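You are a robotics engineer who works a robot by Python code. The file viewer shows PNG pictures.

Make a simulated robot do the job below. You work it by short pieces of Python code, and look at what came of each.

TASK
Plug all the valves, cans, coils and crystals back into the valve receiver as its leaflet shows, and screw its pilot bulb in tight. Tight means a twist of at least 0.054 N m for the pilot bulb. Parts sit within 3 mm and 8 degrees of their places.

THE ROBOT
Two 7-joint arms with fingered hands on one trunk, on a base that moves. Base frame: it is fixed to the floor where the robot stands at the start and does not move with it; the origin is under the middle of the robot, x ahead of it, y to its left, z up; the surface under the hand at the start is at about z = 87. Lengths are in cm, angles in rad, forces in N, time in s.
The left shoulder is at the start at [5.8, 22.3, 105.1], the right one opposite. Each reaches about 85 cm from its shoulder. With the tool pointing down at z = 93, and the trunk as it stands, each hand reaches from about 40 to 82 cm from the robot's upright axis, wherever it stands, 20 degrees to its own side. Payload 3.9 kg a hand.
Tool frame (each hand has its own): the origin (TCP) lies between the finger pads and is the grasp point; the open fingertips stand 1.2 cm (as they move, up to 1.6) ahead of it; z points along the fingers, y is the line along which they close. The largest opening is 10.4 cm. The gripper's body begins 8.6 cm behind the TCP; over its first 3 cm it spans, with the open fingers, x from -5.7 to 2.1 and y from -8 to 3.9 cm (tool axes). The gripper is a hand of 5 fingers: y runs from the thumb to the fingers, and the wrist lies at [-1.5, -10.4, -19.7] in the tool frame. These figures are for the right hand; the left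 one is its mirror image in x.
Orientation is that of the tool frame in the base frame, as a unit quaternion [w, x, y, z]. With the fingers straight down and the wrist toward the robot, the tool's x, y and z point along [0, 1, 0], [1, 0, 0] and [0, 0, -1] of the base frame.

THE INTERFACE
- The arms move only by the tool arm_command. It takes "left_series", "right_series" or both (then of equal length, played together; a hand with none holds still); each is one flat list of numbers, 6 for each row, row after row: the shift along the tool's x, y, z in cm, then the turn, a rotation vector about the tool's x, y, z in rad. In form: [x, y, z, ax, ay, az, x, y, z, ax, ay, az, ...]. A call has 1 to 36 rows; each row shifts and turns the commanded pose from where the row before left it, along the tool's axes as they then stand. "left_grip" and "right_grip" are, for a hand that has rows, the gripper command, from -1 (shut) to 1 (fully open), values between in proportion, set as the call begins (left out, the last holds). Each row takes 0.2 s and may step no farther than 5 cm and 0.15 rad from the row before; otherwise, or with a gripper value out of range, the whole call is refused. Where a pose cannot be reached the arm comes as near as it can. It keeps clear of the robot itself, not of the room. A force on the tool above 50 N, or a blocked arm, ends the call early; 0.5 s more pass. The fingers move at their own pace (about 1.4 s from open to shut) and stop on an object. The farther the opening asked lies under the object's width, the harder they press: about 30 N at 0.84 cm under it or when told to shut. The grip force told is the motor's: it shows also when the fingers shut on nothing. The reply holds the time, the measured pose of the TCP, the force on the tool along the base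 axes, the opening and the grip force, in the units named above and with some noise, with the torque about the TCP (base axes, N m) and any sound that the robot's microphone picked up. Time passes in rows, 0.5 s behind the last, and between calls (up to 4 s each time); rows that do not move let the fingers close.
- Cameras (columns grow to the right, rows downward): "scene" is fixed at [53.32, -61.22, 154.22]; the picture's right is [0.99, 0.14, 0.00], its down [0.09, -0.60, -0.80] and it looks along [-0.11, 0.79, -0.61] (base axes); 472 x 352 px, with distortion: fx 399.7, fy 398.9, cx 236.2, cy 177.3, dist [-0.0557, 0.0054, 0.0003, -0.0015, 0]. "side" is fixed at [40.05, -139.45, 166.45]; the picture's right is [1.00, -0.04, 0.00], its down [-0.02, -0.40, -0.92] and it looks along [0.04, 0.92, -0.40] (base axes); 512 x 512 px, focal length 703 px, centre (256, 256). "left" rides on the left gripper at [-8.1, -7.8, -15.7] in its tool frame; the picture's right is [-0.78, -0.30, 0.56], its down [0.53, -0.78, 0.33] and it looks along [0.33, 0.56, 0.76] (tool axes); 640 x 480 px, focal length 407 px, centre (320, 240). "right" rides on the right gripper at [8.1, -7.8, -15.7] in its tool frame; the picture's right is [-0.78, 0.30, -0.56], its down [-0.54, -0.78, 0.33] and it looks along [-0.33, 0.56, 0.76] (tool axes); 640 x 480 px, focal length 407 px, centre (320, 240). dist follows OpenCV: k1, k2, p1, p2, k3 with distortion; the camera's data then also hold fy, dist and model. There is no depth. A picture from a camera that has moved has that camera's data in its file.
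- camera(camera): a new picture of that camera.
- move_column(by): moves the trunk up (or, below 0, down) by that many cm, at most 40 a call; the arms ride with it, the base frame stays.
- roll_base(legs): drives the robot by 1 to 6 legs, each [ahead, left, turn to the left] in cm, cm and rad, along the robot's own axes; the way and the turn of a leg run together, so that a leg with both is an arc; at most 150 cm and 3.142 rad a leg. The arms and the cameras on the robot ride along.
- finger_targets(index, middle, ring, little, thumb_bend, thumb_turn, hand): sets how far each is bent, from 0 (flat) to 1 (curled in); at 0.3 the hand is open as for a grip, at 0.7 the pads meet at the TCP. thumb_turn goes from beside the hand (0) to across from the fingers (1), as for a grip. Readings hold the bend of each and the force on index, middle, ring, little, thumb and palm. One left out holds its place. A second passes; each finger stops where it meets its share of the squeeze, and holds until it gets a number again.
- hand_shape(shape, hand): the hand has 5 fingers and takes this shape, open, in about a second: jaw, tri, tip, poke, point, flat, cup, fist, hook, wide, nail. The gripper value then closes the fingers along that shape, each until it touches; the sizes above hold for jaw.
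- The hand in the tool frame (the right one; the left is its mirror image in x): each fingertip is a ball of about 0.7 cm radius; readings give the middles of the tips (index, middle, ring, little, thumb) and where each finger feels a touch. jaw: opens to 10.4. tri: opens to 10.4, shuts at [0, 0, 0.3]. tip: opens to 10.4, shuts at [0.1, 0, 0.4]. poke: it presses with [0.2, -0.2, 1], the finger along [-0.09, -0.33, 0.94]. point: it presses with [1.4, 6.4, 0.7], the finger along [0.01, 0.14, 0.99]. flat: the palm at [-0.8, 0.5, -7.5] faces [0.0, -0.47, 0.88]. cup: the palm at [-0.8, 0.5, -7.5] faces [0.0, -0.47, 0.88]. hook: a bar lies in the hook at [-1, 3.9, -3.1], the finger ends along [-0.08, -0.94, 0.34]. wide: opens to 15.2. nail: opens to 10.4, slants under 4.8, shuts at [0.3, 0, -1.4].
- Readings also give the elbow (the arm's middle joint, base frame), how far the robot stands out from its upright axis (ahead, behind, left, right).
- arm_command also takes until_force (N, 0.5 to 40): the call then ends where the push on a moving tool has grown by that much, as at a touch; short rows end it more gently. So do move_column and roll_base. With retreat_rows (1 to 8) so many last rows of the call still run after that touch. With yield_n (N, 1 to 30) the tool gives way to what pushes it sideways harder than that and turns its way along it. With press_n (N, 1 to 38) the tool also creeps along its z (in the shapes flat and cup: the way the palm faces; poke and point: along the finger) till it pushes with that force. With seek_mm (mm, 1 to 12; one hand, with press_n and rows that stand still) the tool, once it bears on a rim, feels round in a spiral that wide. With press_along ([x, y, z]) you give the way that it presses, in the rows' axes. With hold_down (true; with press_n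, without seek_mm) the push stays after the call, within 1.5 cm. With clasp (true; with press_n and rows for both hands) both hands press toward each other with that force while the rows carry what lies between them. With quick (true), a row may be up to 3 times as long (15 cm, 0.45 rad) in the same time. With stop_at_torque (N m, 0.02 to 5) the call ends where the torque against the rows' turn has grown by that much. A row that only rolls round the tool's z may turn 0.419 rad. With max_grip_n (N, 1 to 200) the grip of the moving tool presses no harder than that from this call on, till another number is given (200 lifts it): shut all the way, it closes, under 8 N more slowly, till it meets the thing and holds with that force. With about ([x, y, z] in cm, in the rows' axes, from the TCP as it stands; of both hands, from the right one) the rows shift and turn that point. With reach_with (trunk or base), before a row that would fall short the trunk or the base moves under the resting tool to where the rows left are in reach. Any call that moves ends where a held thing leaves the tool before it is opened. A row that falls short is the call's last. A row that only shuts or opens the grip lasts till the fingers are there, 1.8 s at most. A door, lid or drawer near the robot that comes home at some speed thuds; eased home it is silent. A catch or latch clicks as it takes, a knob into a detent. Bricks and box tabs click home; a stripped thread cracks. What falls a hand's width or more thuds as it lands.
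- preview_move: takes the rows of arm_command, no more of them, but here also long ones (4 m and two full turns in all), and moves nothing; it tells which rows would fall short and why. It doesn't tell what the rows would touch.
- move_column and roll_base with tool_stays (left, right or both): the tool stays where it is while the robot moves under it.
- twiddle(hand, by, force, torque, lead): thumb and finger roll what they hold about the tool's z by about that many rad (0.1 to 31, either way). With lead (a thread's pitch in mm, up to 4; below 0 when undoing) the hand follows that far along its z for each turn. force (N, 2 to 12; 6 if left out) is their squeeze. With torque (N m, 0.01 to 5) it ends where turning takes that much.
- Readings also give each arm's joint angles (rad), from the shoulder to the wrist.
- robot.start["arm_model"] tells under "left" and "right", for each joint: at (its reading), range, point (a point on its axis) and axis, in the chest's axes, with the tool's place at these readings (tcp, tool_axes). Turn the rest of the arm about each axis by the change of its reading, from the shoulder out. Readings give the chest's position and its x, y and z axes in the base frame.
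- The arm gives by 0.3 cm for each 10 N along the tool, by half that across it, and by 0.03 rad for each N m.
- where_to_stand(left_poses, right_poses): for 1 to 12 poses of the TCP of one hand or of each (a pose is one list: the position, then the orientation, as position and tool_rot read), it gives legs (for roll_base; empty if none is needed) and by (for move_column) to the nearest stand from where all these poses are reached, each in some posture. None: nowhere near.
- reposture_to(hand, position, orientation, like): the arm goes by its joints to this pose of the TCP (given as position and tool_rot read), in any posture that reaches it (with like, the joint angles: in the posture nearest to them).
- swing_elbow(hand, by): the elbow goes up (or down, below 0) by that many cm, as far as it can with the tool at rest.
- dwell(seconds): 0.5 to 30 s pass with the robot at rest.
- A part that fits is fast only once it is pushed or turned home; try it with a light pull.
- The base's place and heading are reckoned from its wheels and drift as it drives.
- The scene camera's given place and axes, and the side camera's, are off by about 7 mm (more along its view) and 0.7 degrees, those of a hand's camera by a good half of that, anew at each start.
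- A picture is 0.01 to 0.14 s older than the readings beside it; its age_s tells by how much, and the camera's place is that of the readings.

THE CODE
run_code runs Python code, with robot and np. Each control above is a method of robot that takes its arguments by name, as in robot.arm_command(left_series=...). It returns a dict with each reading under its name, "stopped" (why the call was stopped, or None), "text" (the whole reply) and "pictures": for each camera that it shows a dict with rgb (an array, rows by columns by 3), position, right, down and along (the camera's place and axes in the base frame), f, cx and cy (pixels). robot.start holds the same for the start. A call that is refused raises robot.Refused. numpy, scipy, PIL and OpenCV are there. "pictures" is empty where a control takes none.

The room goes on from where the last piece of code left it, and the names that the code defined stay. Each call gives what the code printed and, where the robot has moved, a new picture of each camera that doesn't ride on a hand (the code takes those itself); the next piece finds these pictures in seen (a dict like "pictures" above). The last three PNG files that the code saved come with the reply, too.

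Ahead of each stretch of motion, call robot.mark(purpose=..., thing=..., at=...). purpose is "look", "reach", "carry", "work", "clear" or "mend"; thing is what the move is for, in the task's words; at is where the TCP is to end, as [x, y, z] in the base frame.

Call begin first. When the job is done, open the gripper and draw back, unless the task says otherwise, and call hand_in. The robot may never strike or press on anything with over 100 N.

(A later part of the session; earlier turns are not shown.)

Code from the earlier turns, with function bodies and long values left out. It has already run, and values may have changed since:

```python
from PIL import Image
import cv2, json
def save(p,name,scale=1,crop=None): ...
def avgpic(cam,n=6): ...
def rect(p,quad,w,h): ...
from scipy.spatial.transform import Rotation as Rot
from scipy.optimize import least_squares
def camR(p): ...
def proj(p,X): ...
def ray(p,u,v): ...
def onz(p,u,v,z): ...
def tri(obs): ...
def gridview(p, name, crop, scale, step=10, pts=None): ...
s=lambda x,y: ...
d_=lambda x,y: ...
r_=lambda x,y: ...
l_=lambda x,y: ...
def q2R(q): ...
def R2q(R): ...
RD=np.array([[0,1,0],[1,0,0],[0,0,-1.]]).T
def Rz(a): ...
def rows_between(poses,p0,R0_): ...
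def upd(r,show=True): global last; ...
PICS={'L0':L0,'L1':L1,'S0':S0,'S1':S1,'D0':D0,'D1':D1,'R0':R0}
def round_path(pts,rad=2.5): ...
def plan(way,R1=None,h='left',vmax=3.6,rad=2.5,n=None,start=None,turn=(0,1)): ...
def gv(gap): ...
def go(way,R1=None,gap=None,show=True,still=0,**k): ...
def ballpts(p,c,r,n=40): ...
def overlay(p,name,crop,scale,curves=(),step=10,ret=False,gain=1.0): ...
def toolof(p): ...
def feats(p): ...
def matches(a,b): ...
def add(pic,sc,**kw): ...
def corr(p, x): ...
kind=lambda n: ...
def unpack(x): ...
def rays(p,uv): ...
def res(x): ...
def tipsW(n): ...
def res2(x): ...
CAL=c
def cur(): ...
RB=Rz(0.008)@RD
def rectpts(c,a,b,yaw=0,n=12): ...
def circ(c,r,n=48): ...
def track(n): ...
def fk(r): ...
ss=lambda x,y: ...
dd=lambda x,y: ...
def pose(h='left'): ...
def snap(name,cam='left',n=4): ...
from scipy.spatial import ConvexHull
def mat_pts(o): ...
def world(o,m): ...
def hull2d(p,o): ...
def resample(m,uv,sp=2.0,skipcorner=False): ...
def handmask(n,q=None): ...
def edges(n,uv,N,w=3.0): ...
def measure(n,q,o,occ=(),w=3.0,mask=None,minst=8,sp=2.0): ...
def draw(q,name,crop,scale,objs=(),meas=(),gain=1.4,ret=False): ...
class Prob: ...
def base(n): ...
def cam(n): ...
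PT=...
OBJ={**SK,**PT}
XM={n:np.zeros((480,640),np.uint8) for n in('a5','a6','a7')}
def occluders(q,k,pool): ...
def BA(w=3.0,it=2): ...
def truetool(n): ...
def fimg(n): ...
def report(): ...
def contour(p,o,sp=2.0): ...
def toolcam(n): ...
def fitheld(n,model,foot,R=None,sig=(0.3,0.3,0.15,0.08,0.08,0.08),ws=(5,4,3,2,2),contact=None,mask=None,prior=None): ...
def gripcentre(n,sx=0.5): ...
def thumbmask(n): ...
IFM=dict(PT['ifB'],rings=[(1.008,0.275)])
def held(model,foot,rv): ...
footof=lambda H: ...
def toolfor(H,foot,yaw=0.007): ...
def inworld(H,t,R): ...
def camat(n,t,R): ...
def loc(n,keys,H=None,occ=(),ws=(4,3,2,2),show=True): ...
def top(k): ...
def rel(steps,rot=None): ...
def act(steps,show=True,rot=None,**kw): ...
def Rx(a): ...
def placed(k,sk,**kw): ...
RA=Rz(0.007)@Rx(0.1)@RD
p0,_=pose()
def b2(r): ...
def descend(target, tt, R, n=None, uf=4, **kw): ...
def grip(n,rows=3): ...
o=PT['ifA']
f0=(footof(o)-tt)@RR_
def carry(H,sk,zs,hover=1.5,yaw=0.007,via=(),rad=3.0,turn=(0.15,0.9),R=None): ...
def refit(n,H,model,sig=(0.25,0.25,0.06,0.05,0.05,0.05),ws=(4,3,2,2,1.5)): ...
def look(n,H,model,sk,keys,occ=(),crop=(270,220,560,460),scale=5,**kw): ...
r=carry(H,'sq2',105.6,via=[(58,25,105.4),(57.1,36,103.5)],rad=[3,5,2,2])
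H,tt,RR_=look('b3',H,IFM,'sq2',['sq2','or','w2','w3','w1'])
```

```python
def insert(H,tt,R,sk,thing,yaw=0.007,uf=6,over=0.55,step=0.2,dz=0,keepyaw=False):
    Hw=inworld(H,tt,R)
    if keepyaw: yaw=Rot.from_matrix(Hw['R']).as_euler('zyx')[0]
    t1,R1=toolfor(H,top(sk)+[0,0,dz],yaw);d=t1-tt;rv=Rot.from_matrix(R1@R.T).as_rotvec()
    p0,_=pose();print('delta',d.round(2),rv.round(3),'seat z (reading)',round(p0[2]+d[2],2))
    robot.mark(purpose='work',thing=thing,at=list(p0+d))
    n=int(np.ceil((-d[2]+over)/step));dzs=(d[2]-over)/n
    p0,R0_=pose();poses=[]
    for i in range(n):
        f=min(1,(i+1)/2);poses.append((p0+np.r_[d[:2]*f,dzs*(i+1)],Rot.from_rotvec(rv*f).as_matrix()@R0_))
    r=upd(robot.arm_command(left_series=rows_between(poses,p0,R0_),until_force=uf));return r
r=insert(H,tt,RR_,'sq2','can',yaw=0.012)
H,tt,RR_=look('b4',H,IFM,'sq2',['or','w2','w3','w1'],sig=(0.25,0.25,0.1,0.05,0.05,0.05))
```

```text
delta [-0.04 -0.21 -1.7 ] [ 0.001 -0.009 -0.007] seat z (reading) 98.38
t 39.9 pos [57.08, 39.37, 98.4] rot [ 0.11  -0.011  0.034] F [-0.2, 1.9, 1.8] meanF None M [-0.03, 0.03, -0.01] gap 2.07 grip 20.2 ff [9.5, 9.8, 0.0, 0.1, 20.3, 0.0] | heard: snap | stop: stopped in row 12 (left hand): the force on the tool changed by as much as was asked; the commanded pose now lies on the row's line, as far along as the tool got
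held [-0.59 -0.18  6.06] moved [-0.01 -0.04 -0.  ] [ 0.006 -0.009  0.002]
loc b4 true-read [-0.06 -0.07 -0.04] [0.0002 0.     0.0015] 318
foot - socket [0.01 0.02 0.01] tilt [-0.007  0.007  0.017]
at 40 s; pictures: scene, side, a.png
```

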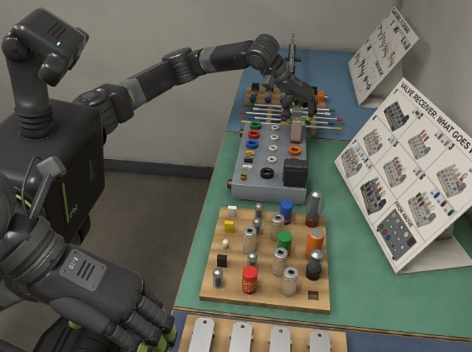

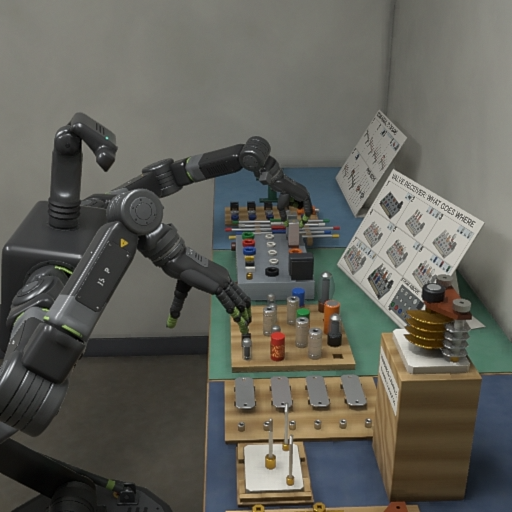

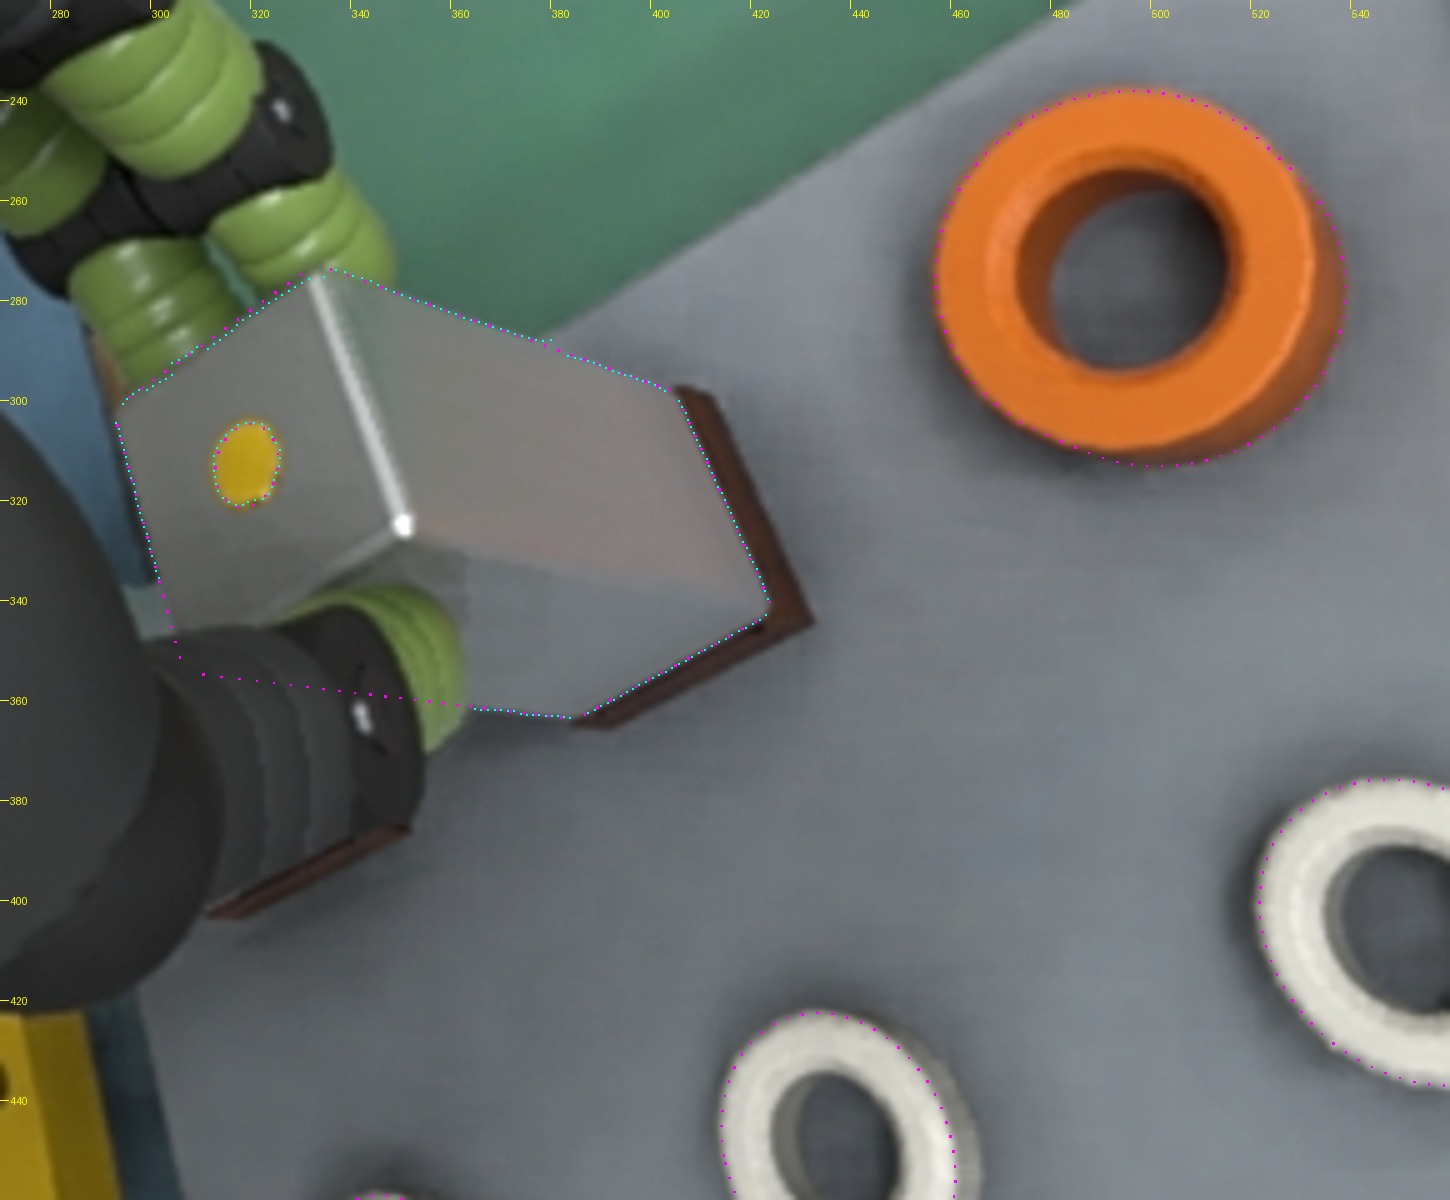

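```python
def pull(thing,d=0.17):
    robot.mark(purpose='work',thing=thing,at=list(pose()[0]+[0,0,d]))
    z0=pose()[0][2];r=act([(0,0,d),(0,0,0),(0,0,0),(0,0,0)],show=False)
    print('pull: dz',round(r['left_position'][2]-z0,2),'meanF',r['left_mean force'],'heard',r.get('heard'),r['stopped']);return r
def release(thing,gap):
    robot.mark(purpose='clear',thing=thing,at=list(pose()[0]+[0,0,3]))
    return act([(0,0,0)],left_grip=gv(gap))
r=pull('can')
if r['left_mean force'][2]<-1.0:
    placed('ifA','sq2');release('can',4.3)
    robot.mark(purpose='reach',thing='orange can',at=[61.9,-1.24,93.9])
    p0,_=pose()
    r=go([p0+[0,0,3.4],(61.2,2.5,101.3),(61.9,-1.24,97.4)],RB,rad=[2.5,3.5],still=1,turn=(0.1,0.9))
    snap('c1');tt,RR_=loc('c1',['orange','green','sh1','sh2'],occ=['sh2','green','orange'])
    draw(camat('c1',tt,RR_),'a.png',(250,150,640,480),3,[PT[k] for k in ('orange','green','sh1','sh2')])
    S=snap('S_c1','scene');D=snap('D_c1','side')
```

```text
pull: dz 0.02 meanF [-2.39, 2.07, 0.06] heard None None
at 41 s; pictures: scene, side
```

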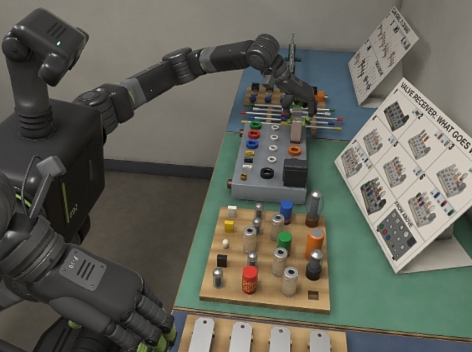

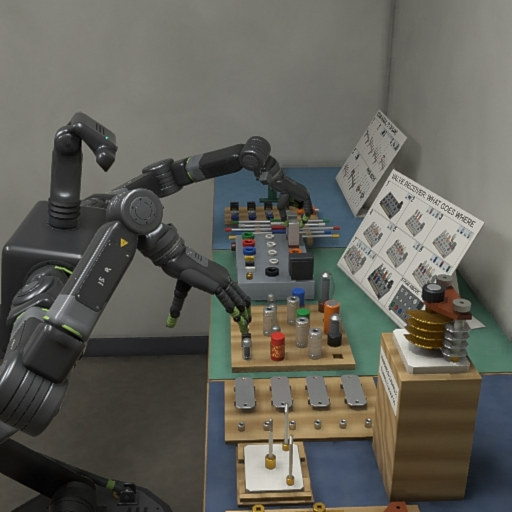

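```python
def pull(thing,n=2.0,rows=4):
    p0,R=pose();robot.mark(purpose='work',thing=thing,at=list(p0+[0,0,0.1]))
    r=upd(robot.arm_command(left_series=[0.]*6*rows,press_n=n,press_along=[float(x) for x in R.T@[0,0,1.]]),False)
    print('pull: t',r['clock'],'dz',round(r['left_position'][2]-p0[2],2),'F',r['left_wrist_force'],'meanF',r.get('left_mean force'),'heard',r.get('heard'),r['stopped']);return r
r=pull('can');print(r['text'])
```

```text
pull: t 41.8 dz 0.02 F [-2.7, 1.2, -3.2] meanF [-2.48, 1.69, -2.14] heard None None
clock: 41.8
left_position: [57.1, 39.38, 98.44]
left_tool_rot: [-0.036, 0.694, 0.718, 0.042]
left_wrist_force: [-2.7, 1.2, -3.2]
left_mean force: [-2.48, 1.69, -2.14]
left_moment: [0.01, 0.02, -0.08]
left_finger_gap: 2.05
left_grasp_force: 19.7
left_shape: tri
left_bend: [0.62, 0.62, 1.0, 1.0, 0.61, 1.0]
left_finger forces: [8.2, 9.3, 0.1, 0.0, 20.1, 0.0]
left_fingertips: [[-0.82, 1.69, 0.42], [0.78, 1.82, 0.34], [2.51, -0.49, -6.54], [3.69, -0.63, -6.99], [-0.02, -1.91, 0.3]]
left_touch: [[-0.88, 1.34, 0.41], [0.78, 1.25, 0.42], -, -, [0.04, -1.5, 0.25]]
left_joint angles: [1.834, 1.134, -1.312, 1.656, 1.225, -1.403, 0.497]
left_elbow: [20.93, 51.11, 107.65]
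right_position: [35.8, -36.81, 110.08]
right_tool_rot: [-0.001, 0.708, 0.706, 0.0]
right_wrist_force: [0.1, -0.1, 0.6]
right_mean force: [0.17, -0.46, -0.01]
right_moment: [0.0, 0.0, -0.02]
right_finger_gap: 10.38
right_grasp_force: 0.1
right_shape: jaw
right_bend: [0.3, 0.3, 0.3, 0.3, 0.3, 0.97]
right_finger forces: [0.0, 0.1, 0.0, 0.0, 0.0, 0.0]
right_fingertips: [[0.59, 5.88, 0.29], [-1.13, 5.92, 0.33], [-2.79, 5.98, 0.06], [-4.33, 5.64, -1.89], [0.0, -5.9, 0.19]]
right_joint angles: [2.204, 1.443, -1.122, 2.087, 1.693, -1.826, 0.656]
right_elbow: [10.61, -54.52, 108.86]
left joints allow a turn about the tool's z of: [1.745, -2.443]
trunk travel left (down, up): [-18.0, 21.1]
robot x, y, heading: [0.04, -0.21, -0.001]
stands out: [62.6, 42.2, 58.2, 61.4]
chest position: [1.74, 0.02, 106.23]
chest axes: [[0.9871, -0.0001, -0.1603], [0.0, 1.0, -0.0005], [0.1603, 0.0005, 0.9871]]
at 42 s; pictures: scene, side
```

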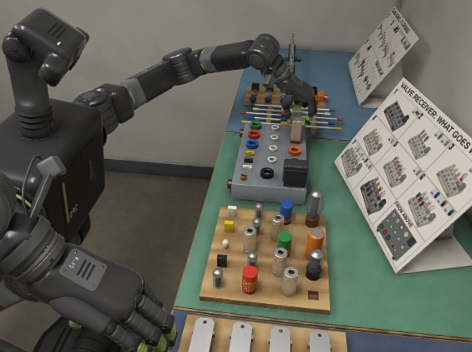

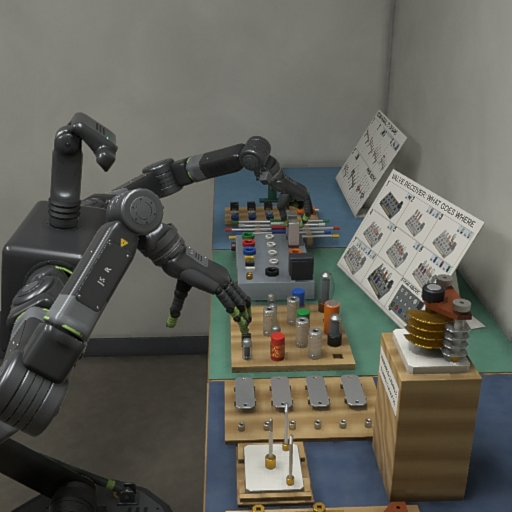

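```python
placed('ifA','sq2');release('can',4.3)
robot.mark(purpose='reach',thing='orange can',at=[61.9,-1.24,93.9])
p0,_=pose()
r=go([p0+[0,0,3.4],(61.2,2.5,101.3),(61.9,-1.24,97.4)],RB,rad=[2.5,3.5],still=1,turn=(0.1,0.9))
snap('c1');tt,RR_=loc('c1',['orange','green','sh1','sh2'],occ=['sh2','green','orange'])
draw(camat('c1',tt,RR_),'a.png',(250,150,640,480),3,[PT[k] for k in ('orange','green','sh1','sh2')])
S=snap('S_c1','scene');D=snap('D_c1','side')
```

```text
t 44.0 pos [57.09, 39.35, 98.43] rot [ 0.11  -0.006  0.028] F [-0.3, -0.5, -0.1] meanF [-0.08, 0.45, 0.04] M [0.0, -0.02, 0.04] gap 4.25 grip 0.1 ff [0.0, 0.1, 0.0, 0.0, 0.0, 0.0] | heard: None | stop: None
t 48.1 pos [61.84, -1.26, 97.42] rot [-0.001 -0.004  0.008] F [0.1, -0.4, -0.6] meanF None M [0.0, 0.0, 0.0] gap 4.2 grip 0.0 ff [0.0, 0.0, 0.1, 0.0, 0.1, 0.1] | heard: None | stop: None
loc c1 true-read [ 0.17 -0.05  0.11] [ 0.0008 -0.      0.001 ] 289
at 48 s; pictures: scene, side, a.png
```

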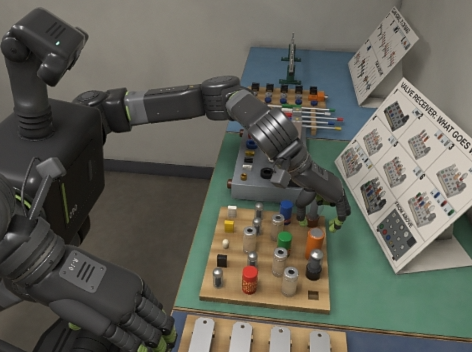

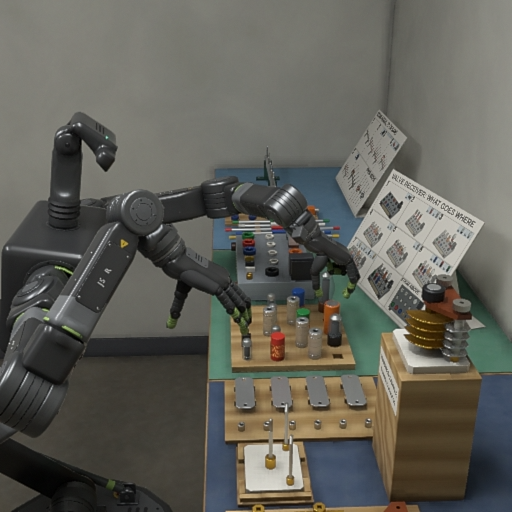

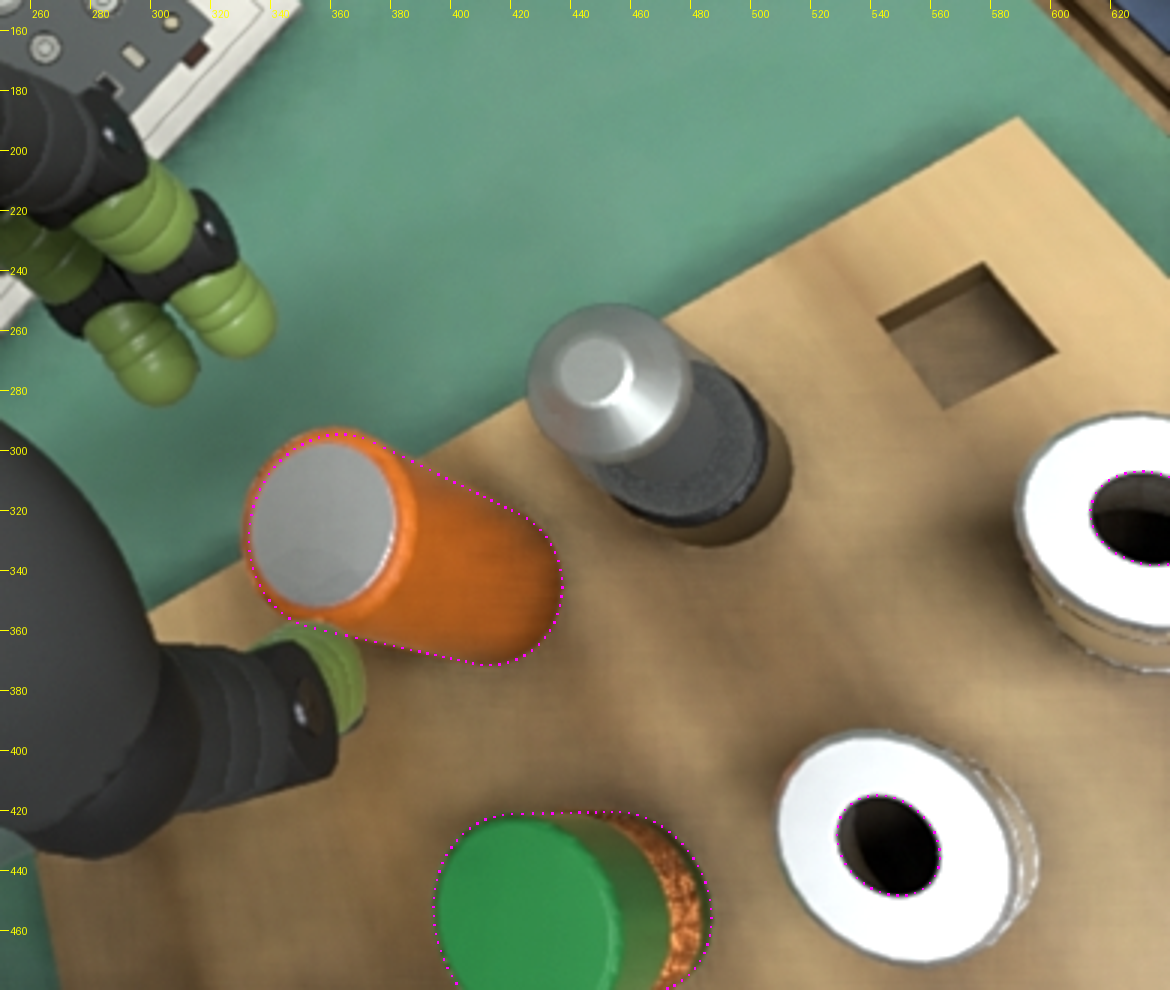

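```python
TRUE={n:camat(n,*truetool(n)) for n in('L1','a1','a2','a3','a4','a5','a6','a7')}
TRUE['b1']=camat('b1',*loc('b1',['green','sh4','sh2'],occ=['sh4','green']))
TRUE['c1']=camat('c1',*loc('c1',['green','sh1','sh2'],occ=['sh2','green']))
for n in('R0','S0','D0'): TRUE[n]=cam(n)
for n in PICS:
    if kind(n) in 'SD': TRUE[n]=camat if False else corr(base(n),CAL[kind(n)])
ZB=PT['green']['z']
def rev(x,y,z,prof,rings=(),**k):  # absolute profile: a=2,h=1 so r,z are in cm
    return dict(k='rev',x=x,y=y,z=z,a=2.0,h=1.0,prof=[tuple(p) for p in prof],rings=[tuple(p) for p in rings],**k)
def height(o): return o['h']*max(p[0] for p in o.get('prof',[(1,1)]))
def occluders(q,k,pool):
    o=OBJ[k];dist=lambda b:np.hypot(b['x']-q['position'][0],b['y']-q['position'][1])
    return [OBJ[j] for j in pool if j!=k and dist(OBJ[j])<dist(o) and height(OBJ[j])>1.5 and (np.array([OBJ[j]['x'],OBJ[j]['y'],OBJ[j]['z']+height(OBJ[j])])-q['position'])@q['along']>5]
OBJ['orange']=PT['orange']=rev(61.92,-1.24,ZB,[(0,1.65),(6.95,1.65),(7.15,1.5)],[(7.2,1.3)])
OBJ['blkv']=rev(62.0,-6.45,ZB,[(0,1.5),(1.8,1.5),(6.3,1.32),(7.0,0.55)],[(7.0,0.55),(6.3,1.3)])
OBJ['rect']=rev(61.88,9.17,ZB,[(0,1.5),(2.2,1.5),(5.5,2.1),(6.5,2.1),(7.5,1.8),(9.0,1.15),(9.7,0.5)],[(9.7,0.5),(9.0,1.12)])
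def tiles(k,views,name,half=None,size=420,objs=None):
    ims=[]
    for n in views:
        q=TRUE[n];o=OBJ[k];uv=hull2d(q,o)[1];c=(uv.min(0)+uv.max(0))/2;hf=half or int((uv.max(0)-uv.min(0)).max()/2+8)
        cr=(int(c[0]-hf),int(c[1]-hf),int(c[0]-hf)+2*hf,int(c[1]-hf)+2*hf);p=dict(q);sc=max(1,int(np.ceil(size/(2*hf))))
        ims.append(draw(p,None,cr,sc,objs or [o],ret=True,gain=1.5).resize((size,size),Image.LANCZOS))
    nc=min(3,len(ims));nr=-(-len(ims)//nc);W=Image.new('RGB',(size*nc,size*nr))
    for i,im in enumerate(ims): W.paste(im,(size*(i%nc),size*(i//nc)))
    W.save(name)
tiles('blkv',['a1','a2','b1','c1','R0','S0'],'a.png');tiles('rect',['L1','a1','a6','S0','D0','D_c1'],'b.png');tiles('orange',['a1','a2','b1','c1','R0','S0'],'c.png')
```

```text
loc b1 true-read [ 0.07 -0.04  0.06] [-0.0014  0.0003  0.0004] 144
loc c1 true-read [ 0.18 -0.06  0.09] [ 0.0007  0.0001 -0.0004] 174
at 48 s; pictures: a.png, b.png, c.png
```

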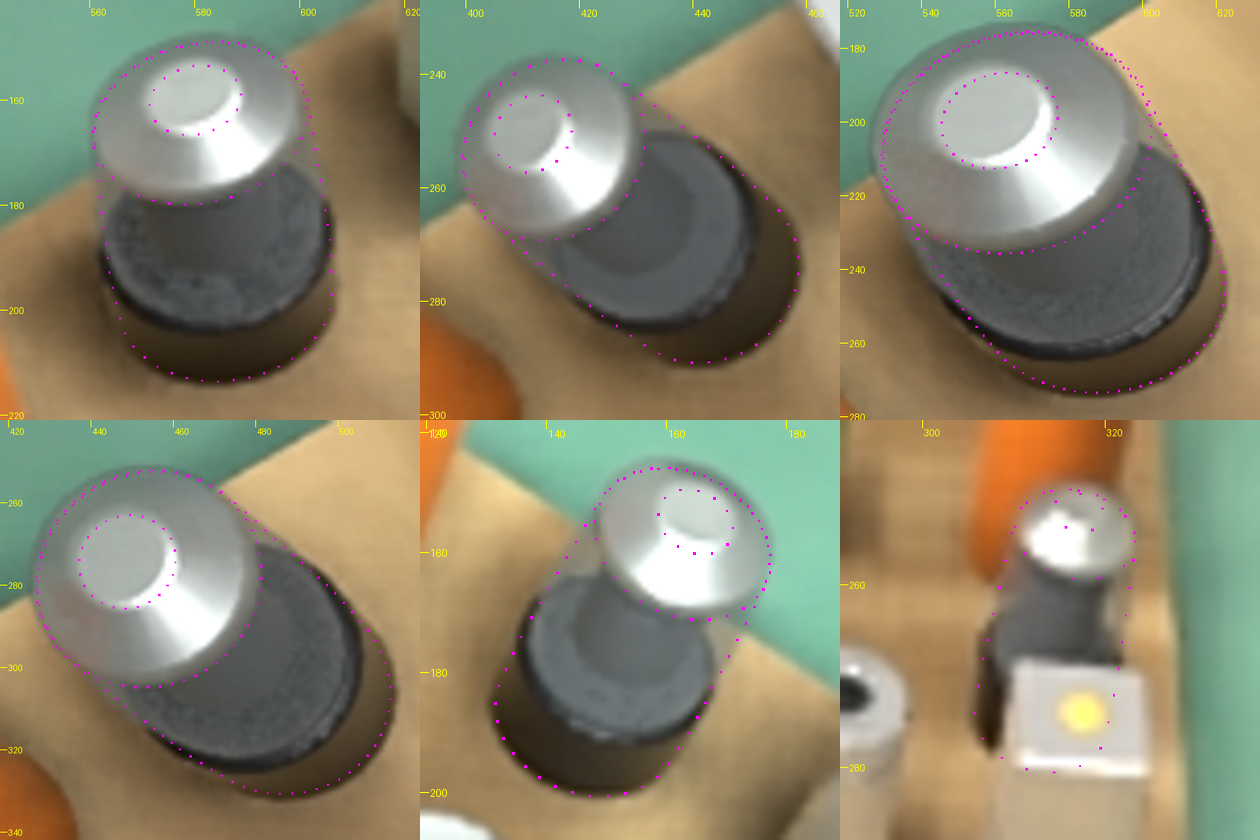

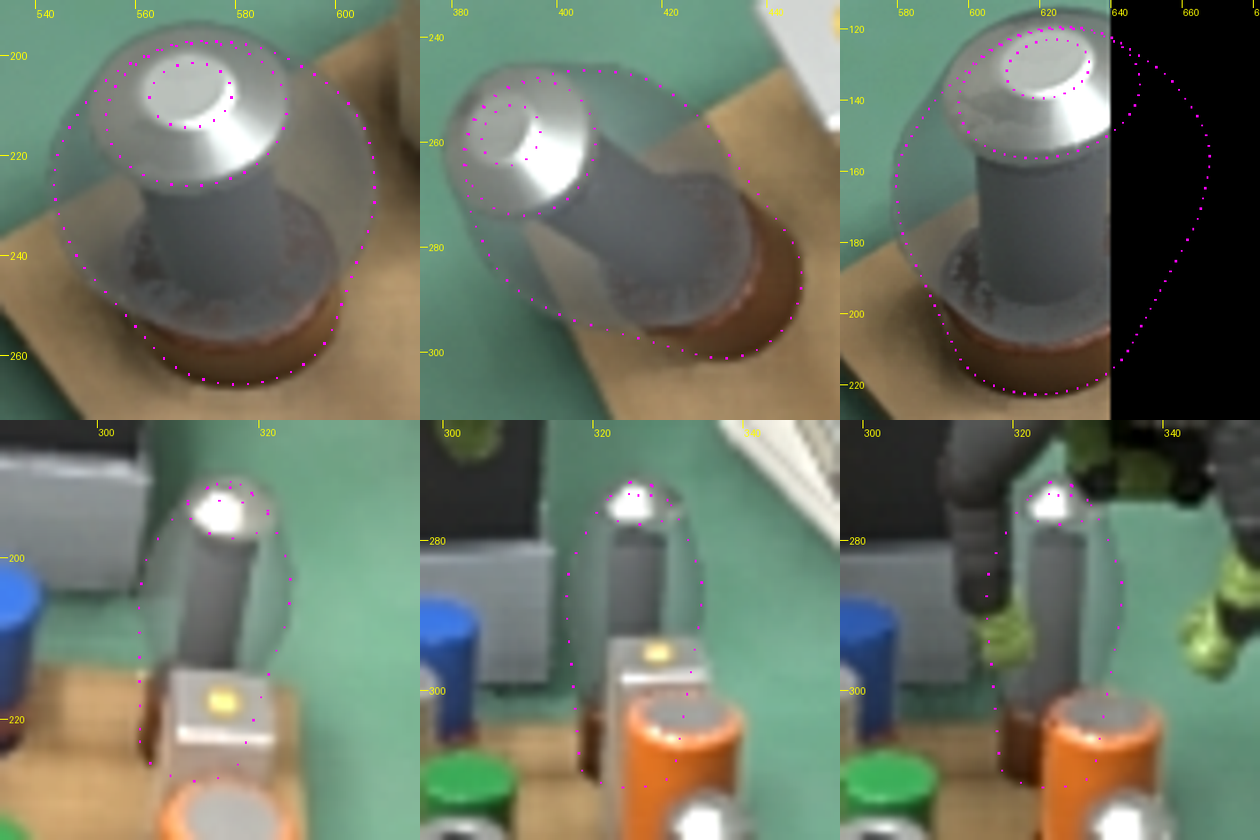

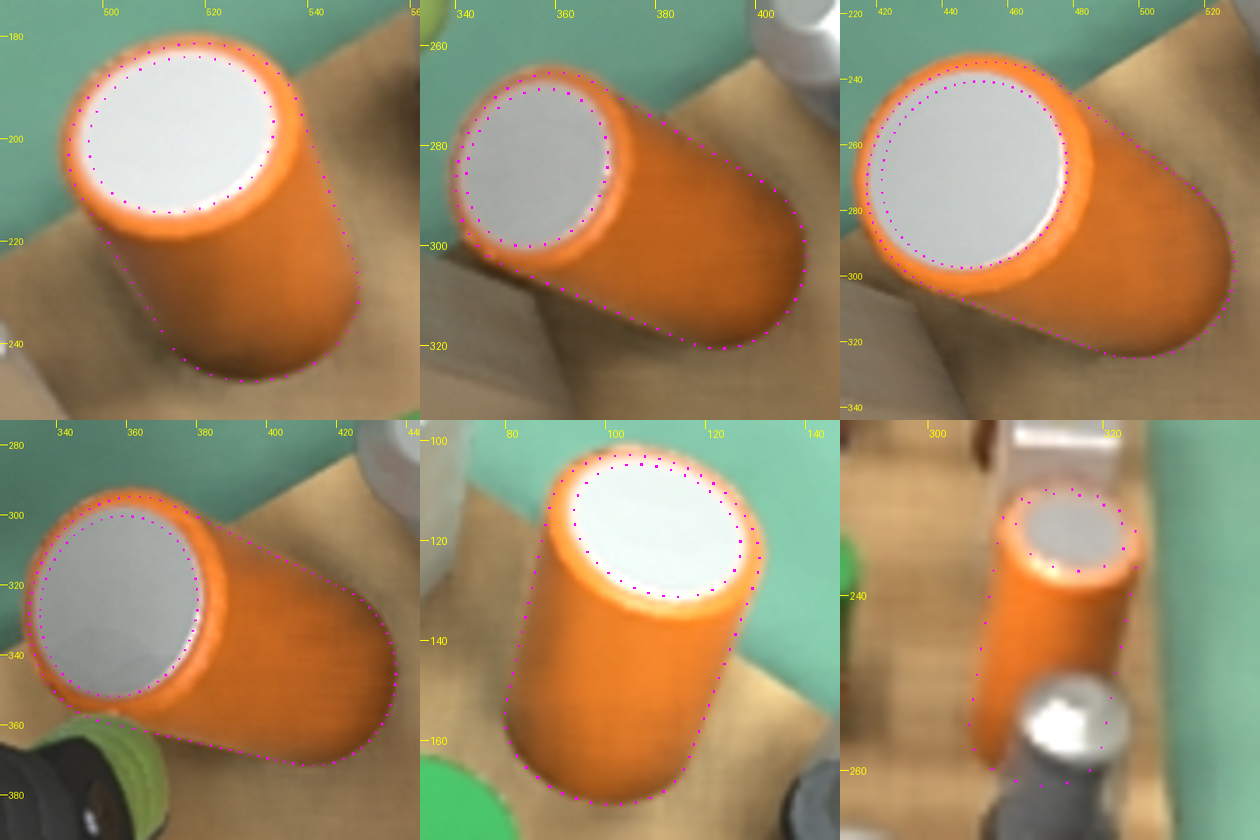

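```python
def fitprof(k,views,ws=(3,2.5,2,1.5),occ=(),ties=(),sg=0.15,fixxy=False):
    o=OBJ[k];npf=len(o['prof']);nodes=np.array(o['prof']+o['rings'],float);K=len(nodes);x=np.r_[o['x'],o['y'],nodes.ravel()];x0=x.copy()
    t=np.linspace(0,2*np.pi,72,endpoint=False)
    def F(j):
        m=np.zeros((72,3,K));m[:,0,j]=np.cos(t);m[:,1,j]=np.sin(t);m[:,2,j]=1;return m.reshape(72,-1)
    def W(x,m):
        nd=x[2:].reshape(K,2);m=m.reshape(len(m),3,K);return np.c_[m[:,0]@nd[:,1]+x[0],m[:,1]@nd[:,1]+x[1],m[:,2]@nd[:,0]+o['z']]
    for w in ws:
        D=[]
        for n in views:
            q=TRUE[n];mask=handmask(n)|XM.get(n,0)
            for b in occluders(q,k,list(occ)): cv2.fillConvexPoly(mask,hull2d(q,b)[1].round().astype(np.int32),1)
            mask=cv2.dilate(mask,np.ones((5,5),np.uint8))
            for m in ([] if o.get('only') else [np.concatenate([F(j) for j in range(npf)])])+[F(j) for j in range(npf,K)]:
                uv=proj(q,W(x,m));h=ConvexHull(uv).vertices;M,N=resample(m[h],uv[h],2.0);uv=proj(q,W(x,M));Hh,Ww=mask.shape
                ok=(uv[:,0]>3)&(uv[:,0]<Ww-3)&(uv[:,1]>3)&(uv[:,1]<Hh-3);ok[ok]=mask[uv[ok,1].astype(int),uv[ok,0].astype(int)]==0
                if ok.sum()<3: continue
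                M,N,uv=M[ok],N[ok],uv[ok];d,s_=edges(n,uv,N,w);ok=s_>5
                D.append((q,M[ok],N[ok],(uv+d[:,None]*N)[ok],np.clip(s_[ok]/30,0.4,1)))
        def f(x):
            r=np.concatenate([((proj(q,W(x,M))-uv)*N).sum(1)*wt/0.7 for q,M,N,uv,wt in D]);nd=x[2:].reshape(K,2)
            return np.r_[np.sign(r)*np.sqrt(np.log1p(r*r)),(x-x0)/np.r_[[1e-3 if fixxy else .3]*2,np.full(2*K,sg)],nd[0,0]/0.005,[(nd[a,c]-nd[b,c])/0.01 for a,b,c in ties]]
        x=least_squares(f,x).x
    nd=x[2:].reshape(K,2);o.update(x=x[0],y=x[1],prof=[tuple(p) for p in nd[:npf]],rings=[tuple(p) for p in nd[npf:]]);print(k,x[:2].round(2),nd.round(2).tolist())
OBJ['orange'].update(prof=[(0,1.65),(7.1,1.65),(7.25,1.52)],rings=[(7.3,1.36)])
OBJ['blkv'].update(prof=[(0,1.5),(1.8,1.5),(6.35,1.36),(7.1,0.55)],rings=[(7.1,0.53)])
OBJ['rect'].update(prof=[(0,1.5),(2.2,1.5),(5.5,2.12),(6.5,2.12),(7.5,1.85),(9.25,1.15),(9.85,0.5)],rings=[(9.85,0.5)])
fitprof('orange',['a1','a2','b1','c1','R0'],ties=[(0,1,1)]);fitprof('blkv',['a1','a2','b1','c1','R0'],ties=[(0,1,1),(3,4,0),(3,4,1)]);fitprof('rect',['L1','a1','a6','S0','D0'],ties=[(0,1,1),(6,7,0),(6,7,1)],ws=(2,2,1.5))
tiles('blkv',['a1','b1','c1'],'a.png');tiles('rect',['L1','a1','a6'],'b.png');tiles('orange',['a1','b1','c1'],'c.png')
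```

```text
orange [62.01 -1.2 ] [[-0.0, 1.71], [7.05, 1.7], [7.08, 1.68], [7.16, 1.4]]
blkv [62.05 -6.41] [[-0.0, 1.59], [2.02, 1.59], [6.63, 1.28], [7.1, 0.57], [7.1, 0.57]]
rect [61.92  9.21] [[-0.0, 1.6], [2.2, 1.6], [5.56, 2.18], [6.61, 2.15], [7.56, 1.93], [9.17, 0.99], [9.97, 0.53], [9.97, 0.53]]
at 48 s; pictures: a.png, b.png, c.png
```

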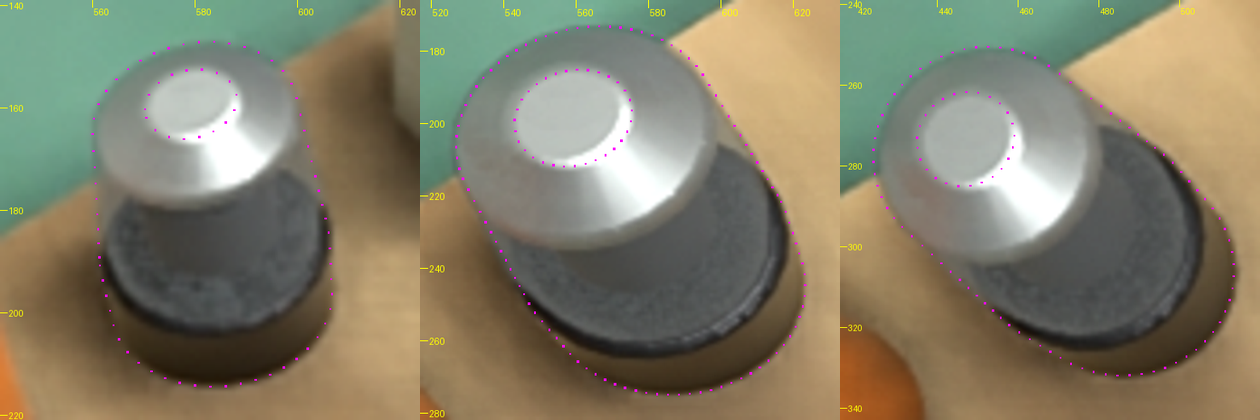

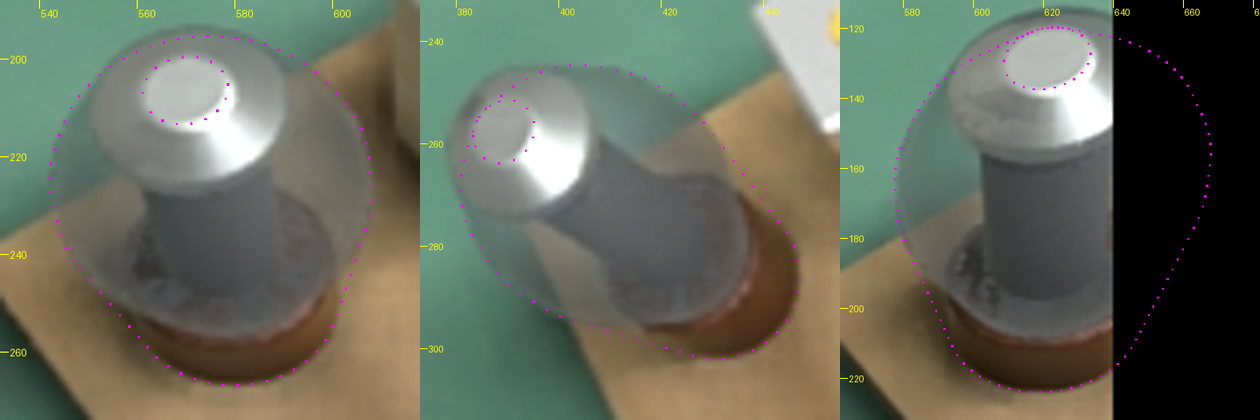

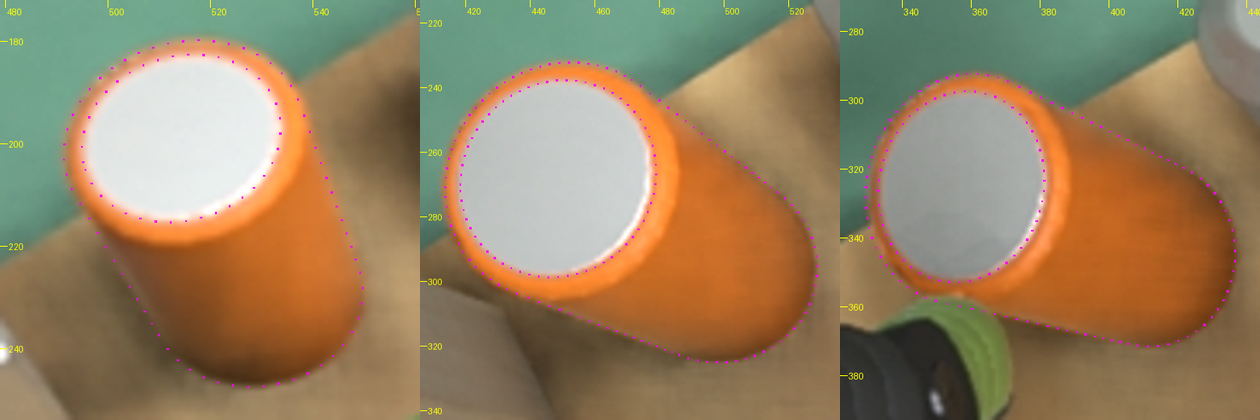

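```python
tt,RR_=loc('c1',['orange','blkv','green','sh1','sh2'],occ=['sh2','green','orange'])
def modelof(k): return {j:v for j,v in OBJ[k].items() if j not in('R','yaw')}
def heldnow(n,k,keys,occ=(),model=None,yaw=0.007,crop=(270,230,480,420)):
    snap(n);tt,R=loc(n,keys,occ=occ) if keys else pose();f0=(footof(OBJ[k])-tt)@R
    H=fitheld(n,model or modelof(k),f0,R=R.T@Rz(yaw),sig=(0.15,0.15,0.05,0.04,0.04,0.04),ws=(4,3,2,2,1.5),mask=thumbmask(n));print('foot expected',f0.round(2),'fit',footof(H).round(2),H['rv'].round(3))
    draw(toolcam(n),'b.png',crop,5,[H],[H['uv']]);return H
robot.mark(purpose='reach',thing='orange can',at=[61.97,-1.2,93.95])
r=descend((61.97,-1.2,93.95),tt,RB)
if not r['stopped']:
    r=grip(20,2)
    H=heldnow('c2','orange',['blkv','green','sh1','sh2'],occ=['sh2','green'])
```

```text
loc c1 true-read [ 0.16 -0.05  0.14] [ 0.0005 -0.002   0.0009] 524
t 50.2 pos [61.91, -1.31, 93.9] rot [-0.001 -0.004  0.008] F [0.6, -0.2, -0.5] meanF None M [-0.01, -0.02, 0.0] gap 4.2 grip 0.1 ff [0.0, 0.0, 0.0, 0.0, 0.0, 0.0] | heard: None | stop: None
t 51.5 pos [61.88, -1.32, 93.89] rot [-0.001 -0.004  0.008] F [-0.4, -0.2, 1.1] meanF [0.23, 0.12, 0.11] M [0.01, 0.02, 0.02] gap 2.51 grip 14.1 ff [5.8, 7.9, 0.1, 0.0, 13.1, 0.0] | heard: None | stop: None
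tips [[-0.89, 1.88, 0.31], [0.79, 2.04, 0.41], [2.41, -0.62, -5.87], [3.57, -0.68, -6.5], [0.0, -2.26, 0.3]] [[-0.76, 1.43, 0.38], [0.75, 1.54, 0.37], None, None, [0.07, -1.67, 0.31]]
loc c2 true-read [ 0.15 -0.07  0.09] [ 0.001  -0.0026  0.0007] 379
foot expected [ 0.2  -0.06  6.5 ] fit [ 0.21 -0.09  6.51] [ 0.007 -0.003 -0.004]
at 52 s; pictures: scene, side, b.png
```

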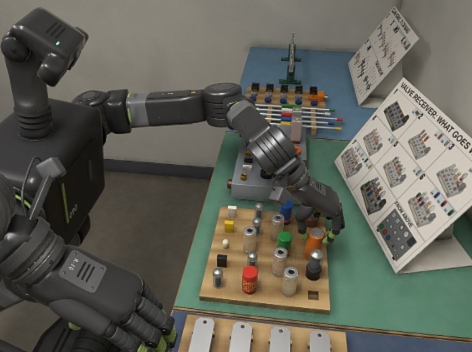

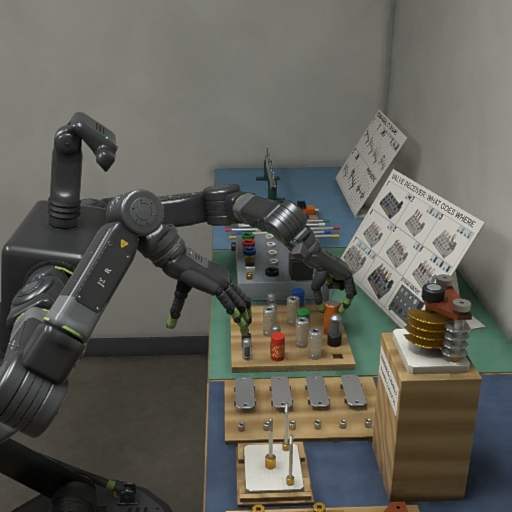

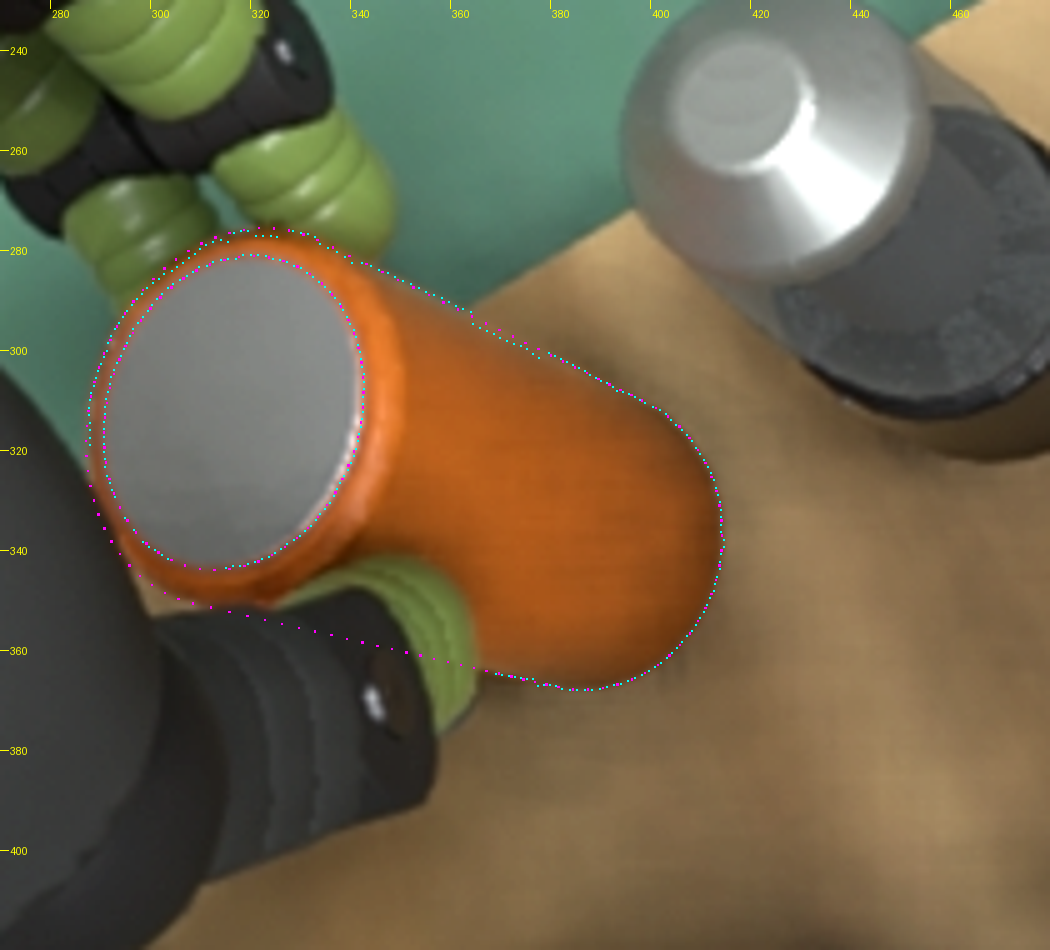

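```python
robot.mark(purpose='carry',thing='orange can',at=list(toolfor(H,top('or'))[0]))
r=carry(H,'or',106.3,hover=1.9,via=[(57.7,23,106.0)],rad=[3.5,4,2.5])
H,tt,RR_=look('c3',H,modelof('orange'),'or',['or','br','w2','w3','w4'])
```

```text
t 55.9 pos [56.84, 33.13, 101.34] rot [ 0.004 -0.016  0.008] F [0.6, 0.3, -1.5] meanF None M [-0.02, -0.02, -0.03] gap 2.23 grip 20.1 ff [6.1, 13.5, 0.0, 0.2, 18.1, 0.0] | heard: None | stop: None
held [ 0.34 -0.14  6.48] moved [ 0.13 -0.04 -0.03] [ 0.018 -0.024 -0.009]
loc c3 true-read [-0.08  0.   -0.02] [-0.0003  0.0001  0.0011] 342
foot - socket [-0.22  0.34  2.13] tilt [-0.022  0.017  0.02 ]
at 56 s; pictures: scene, side, a.png
```

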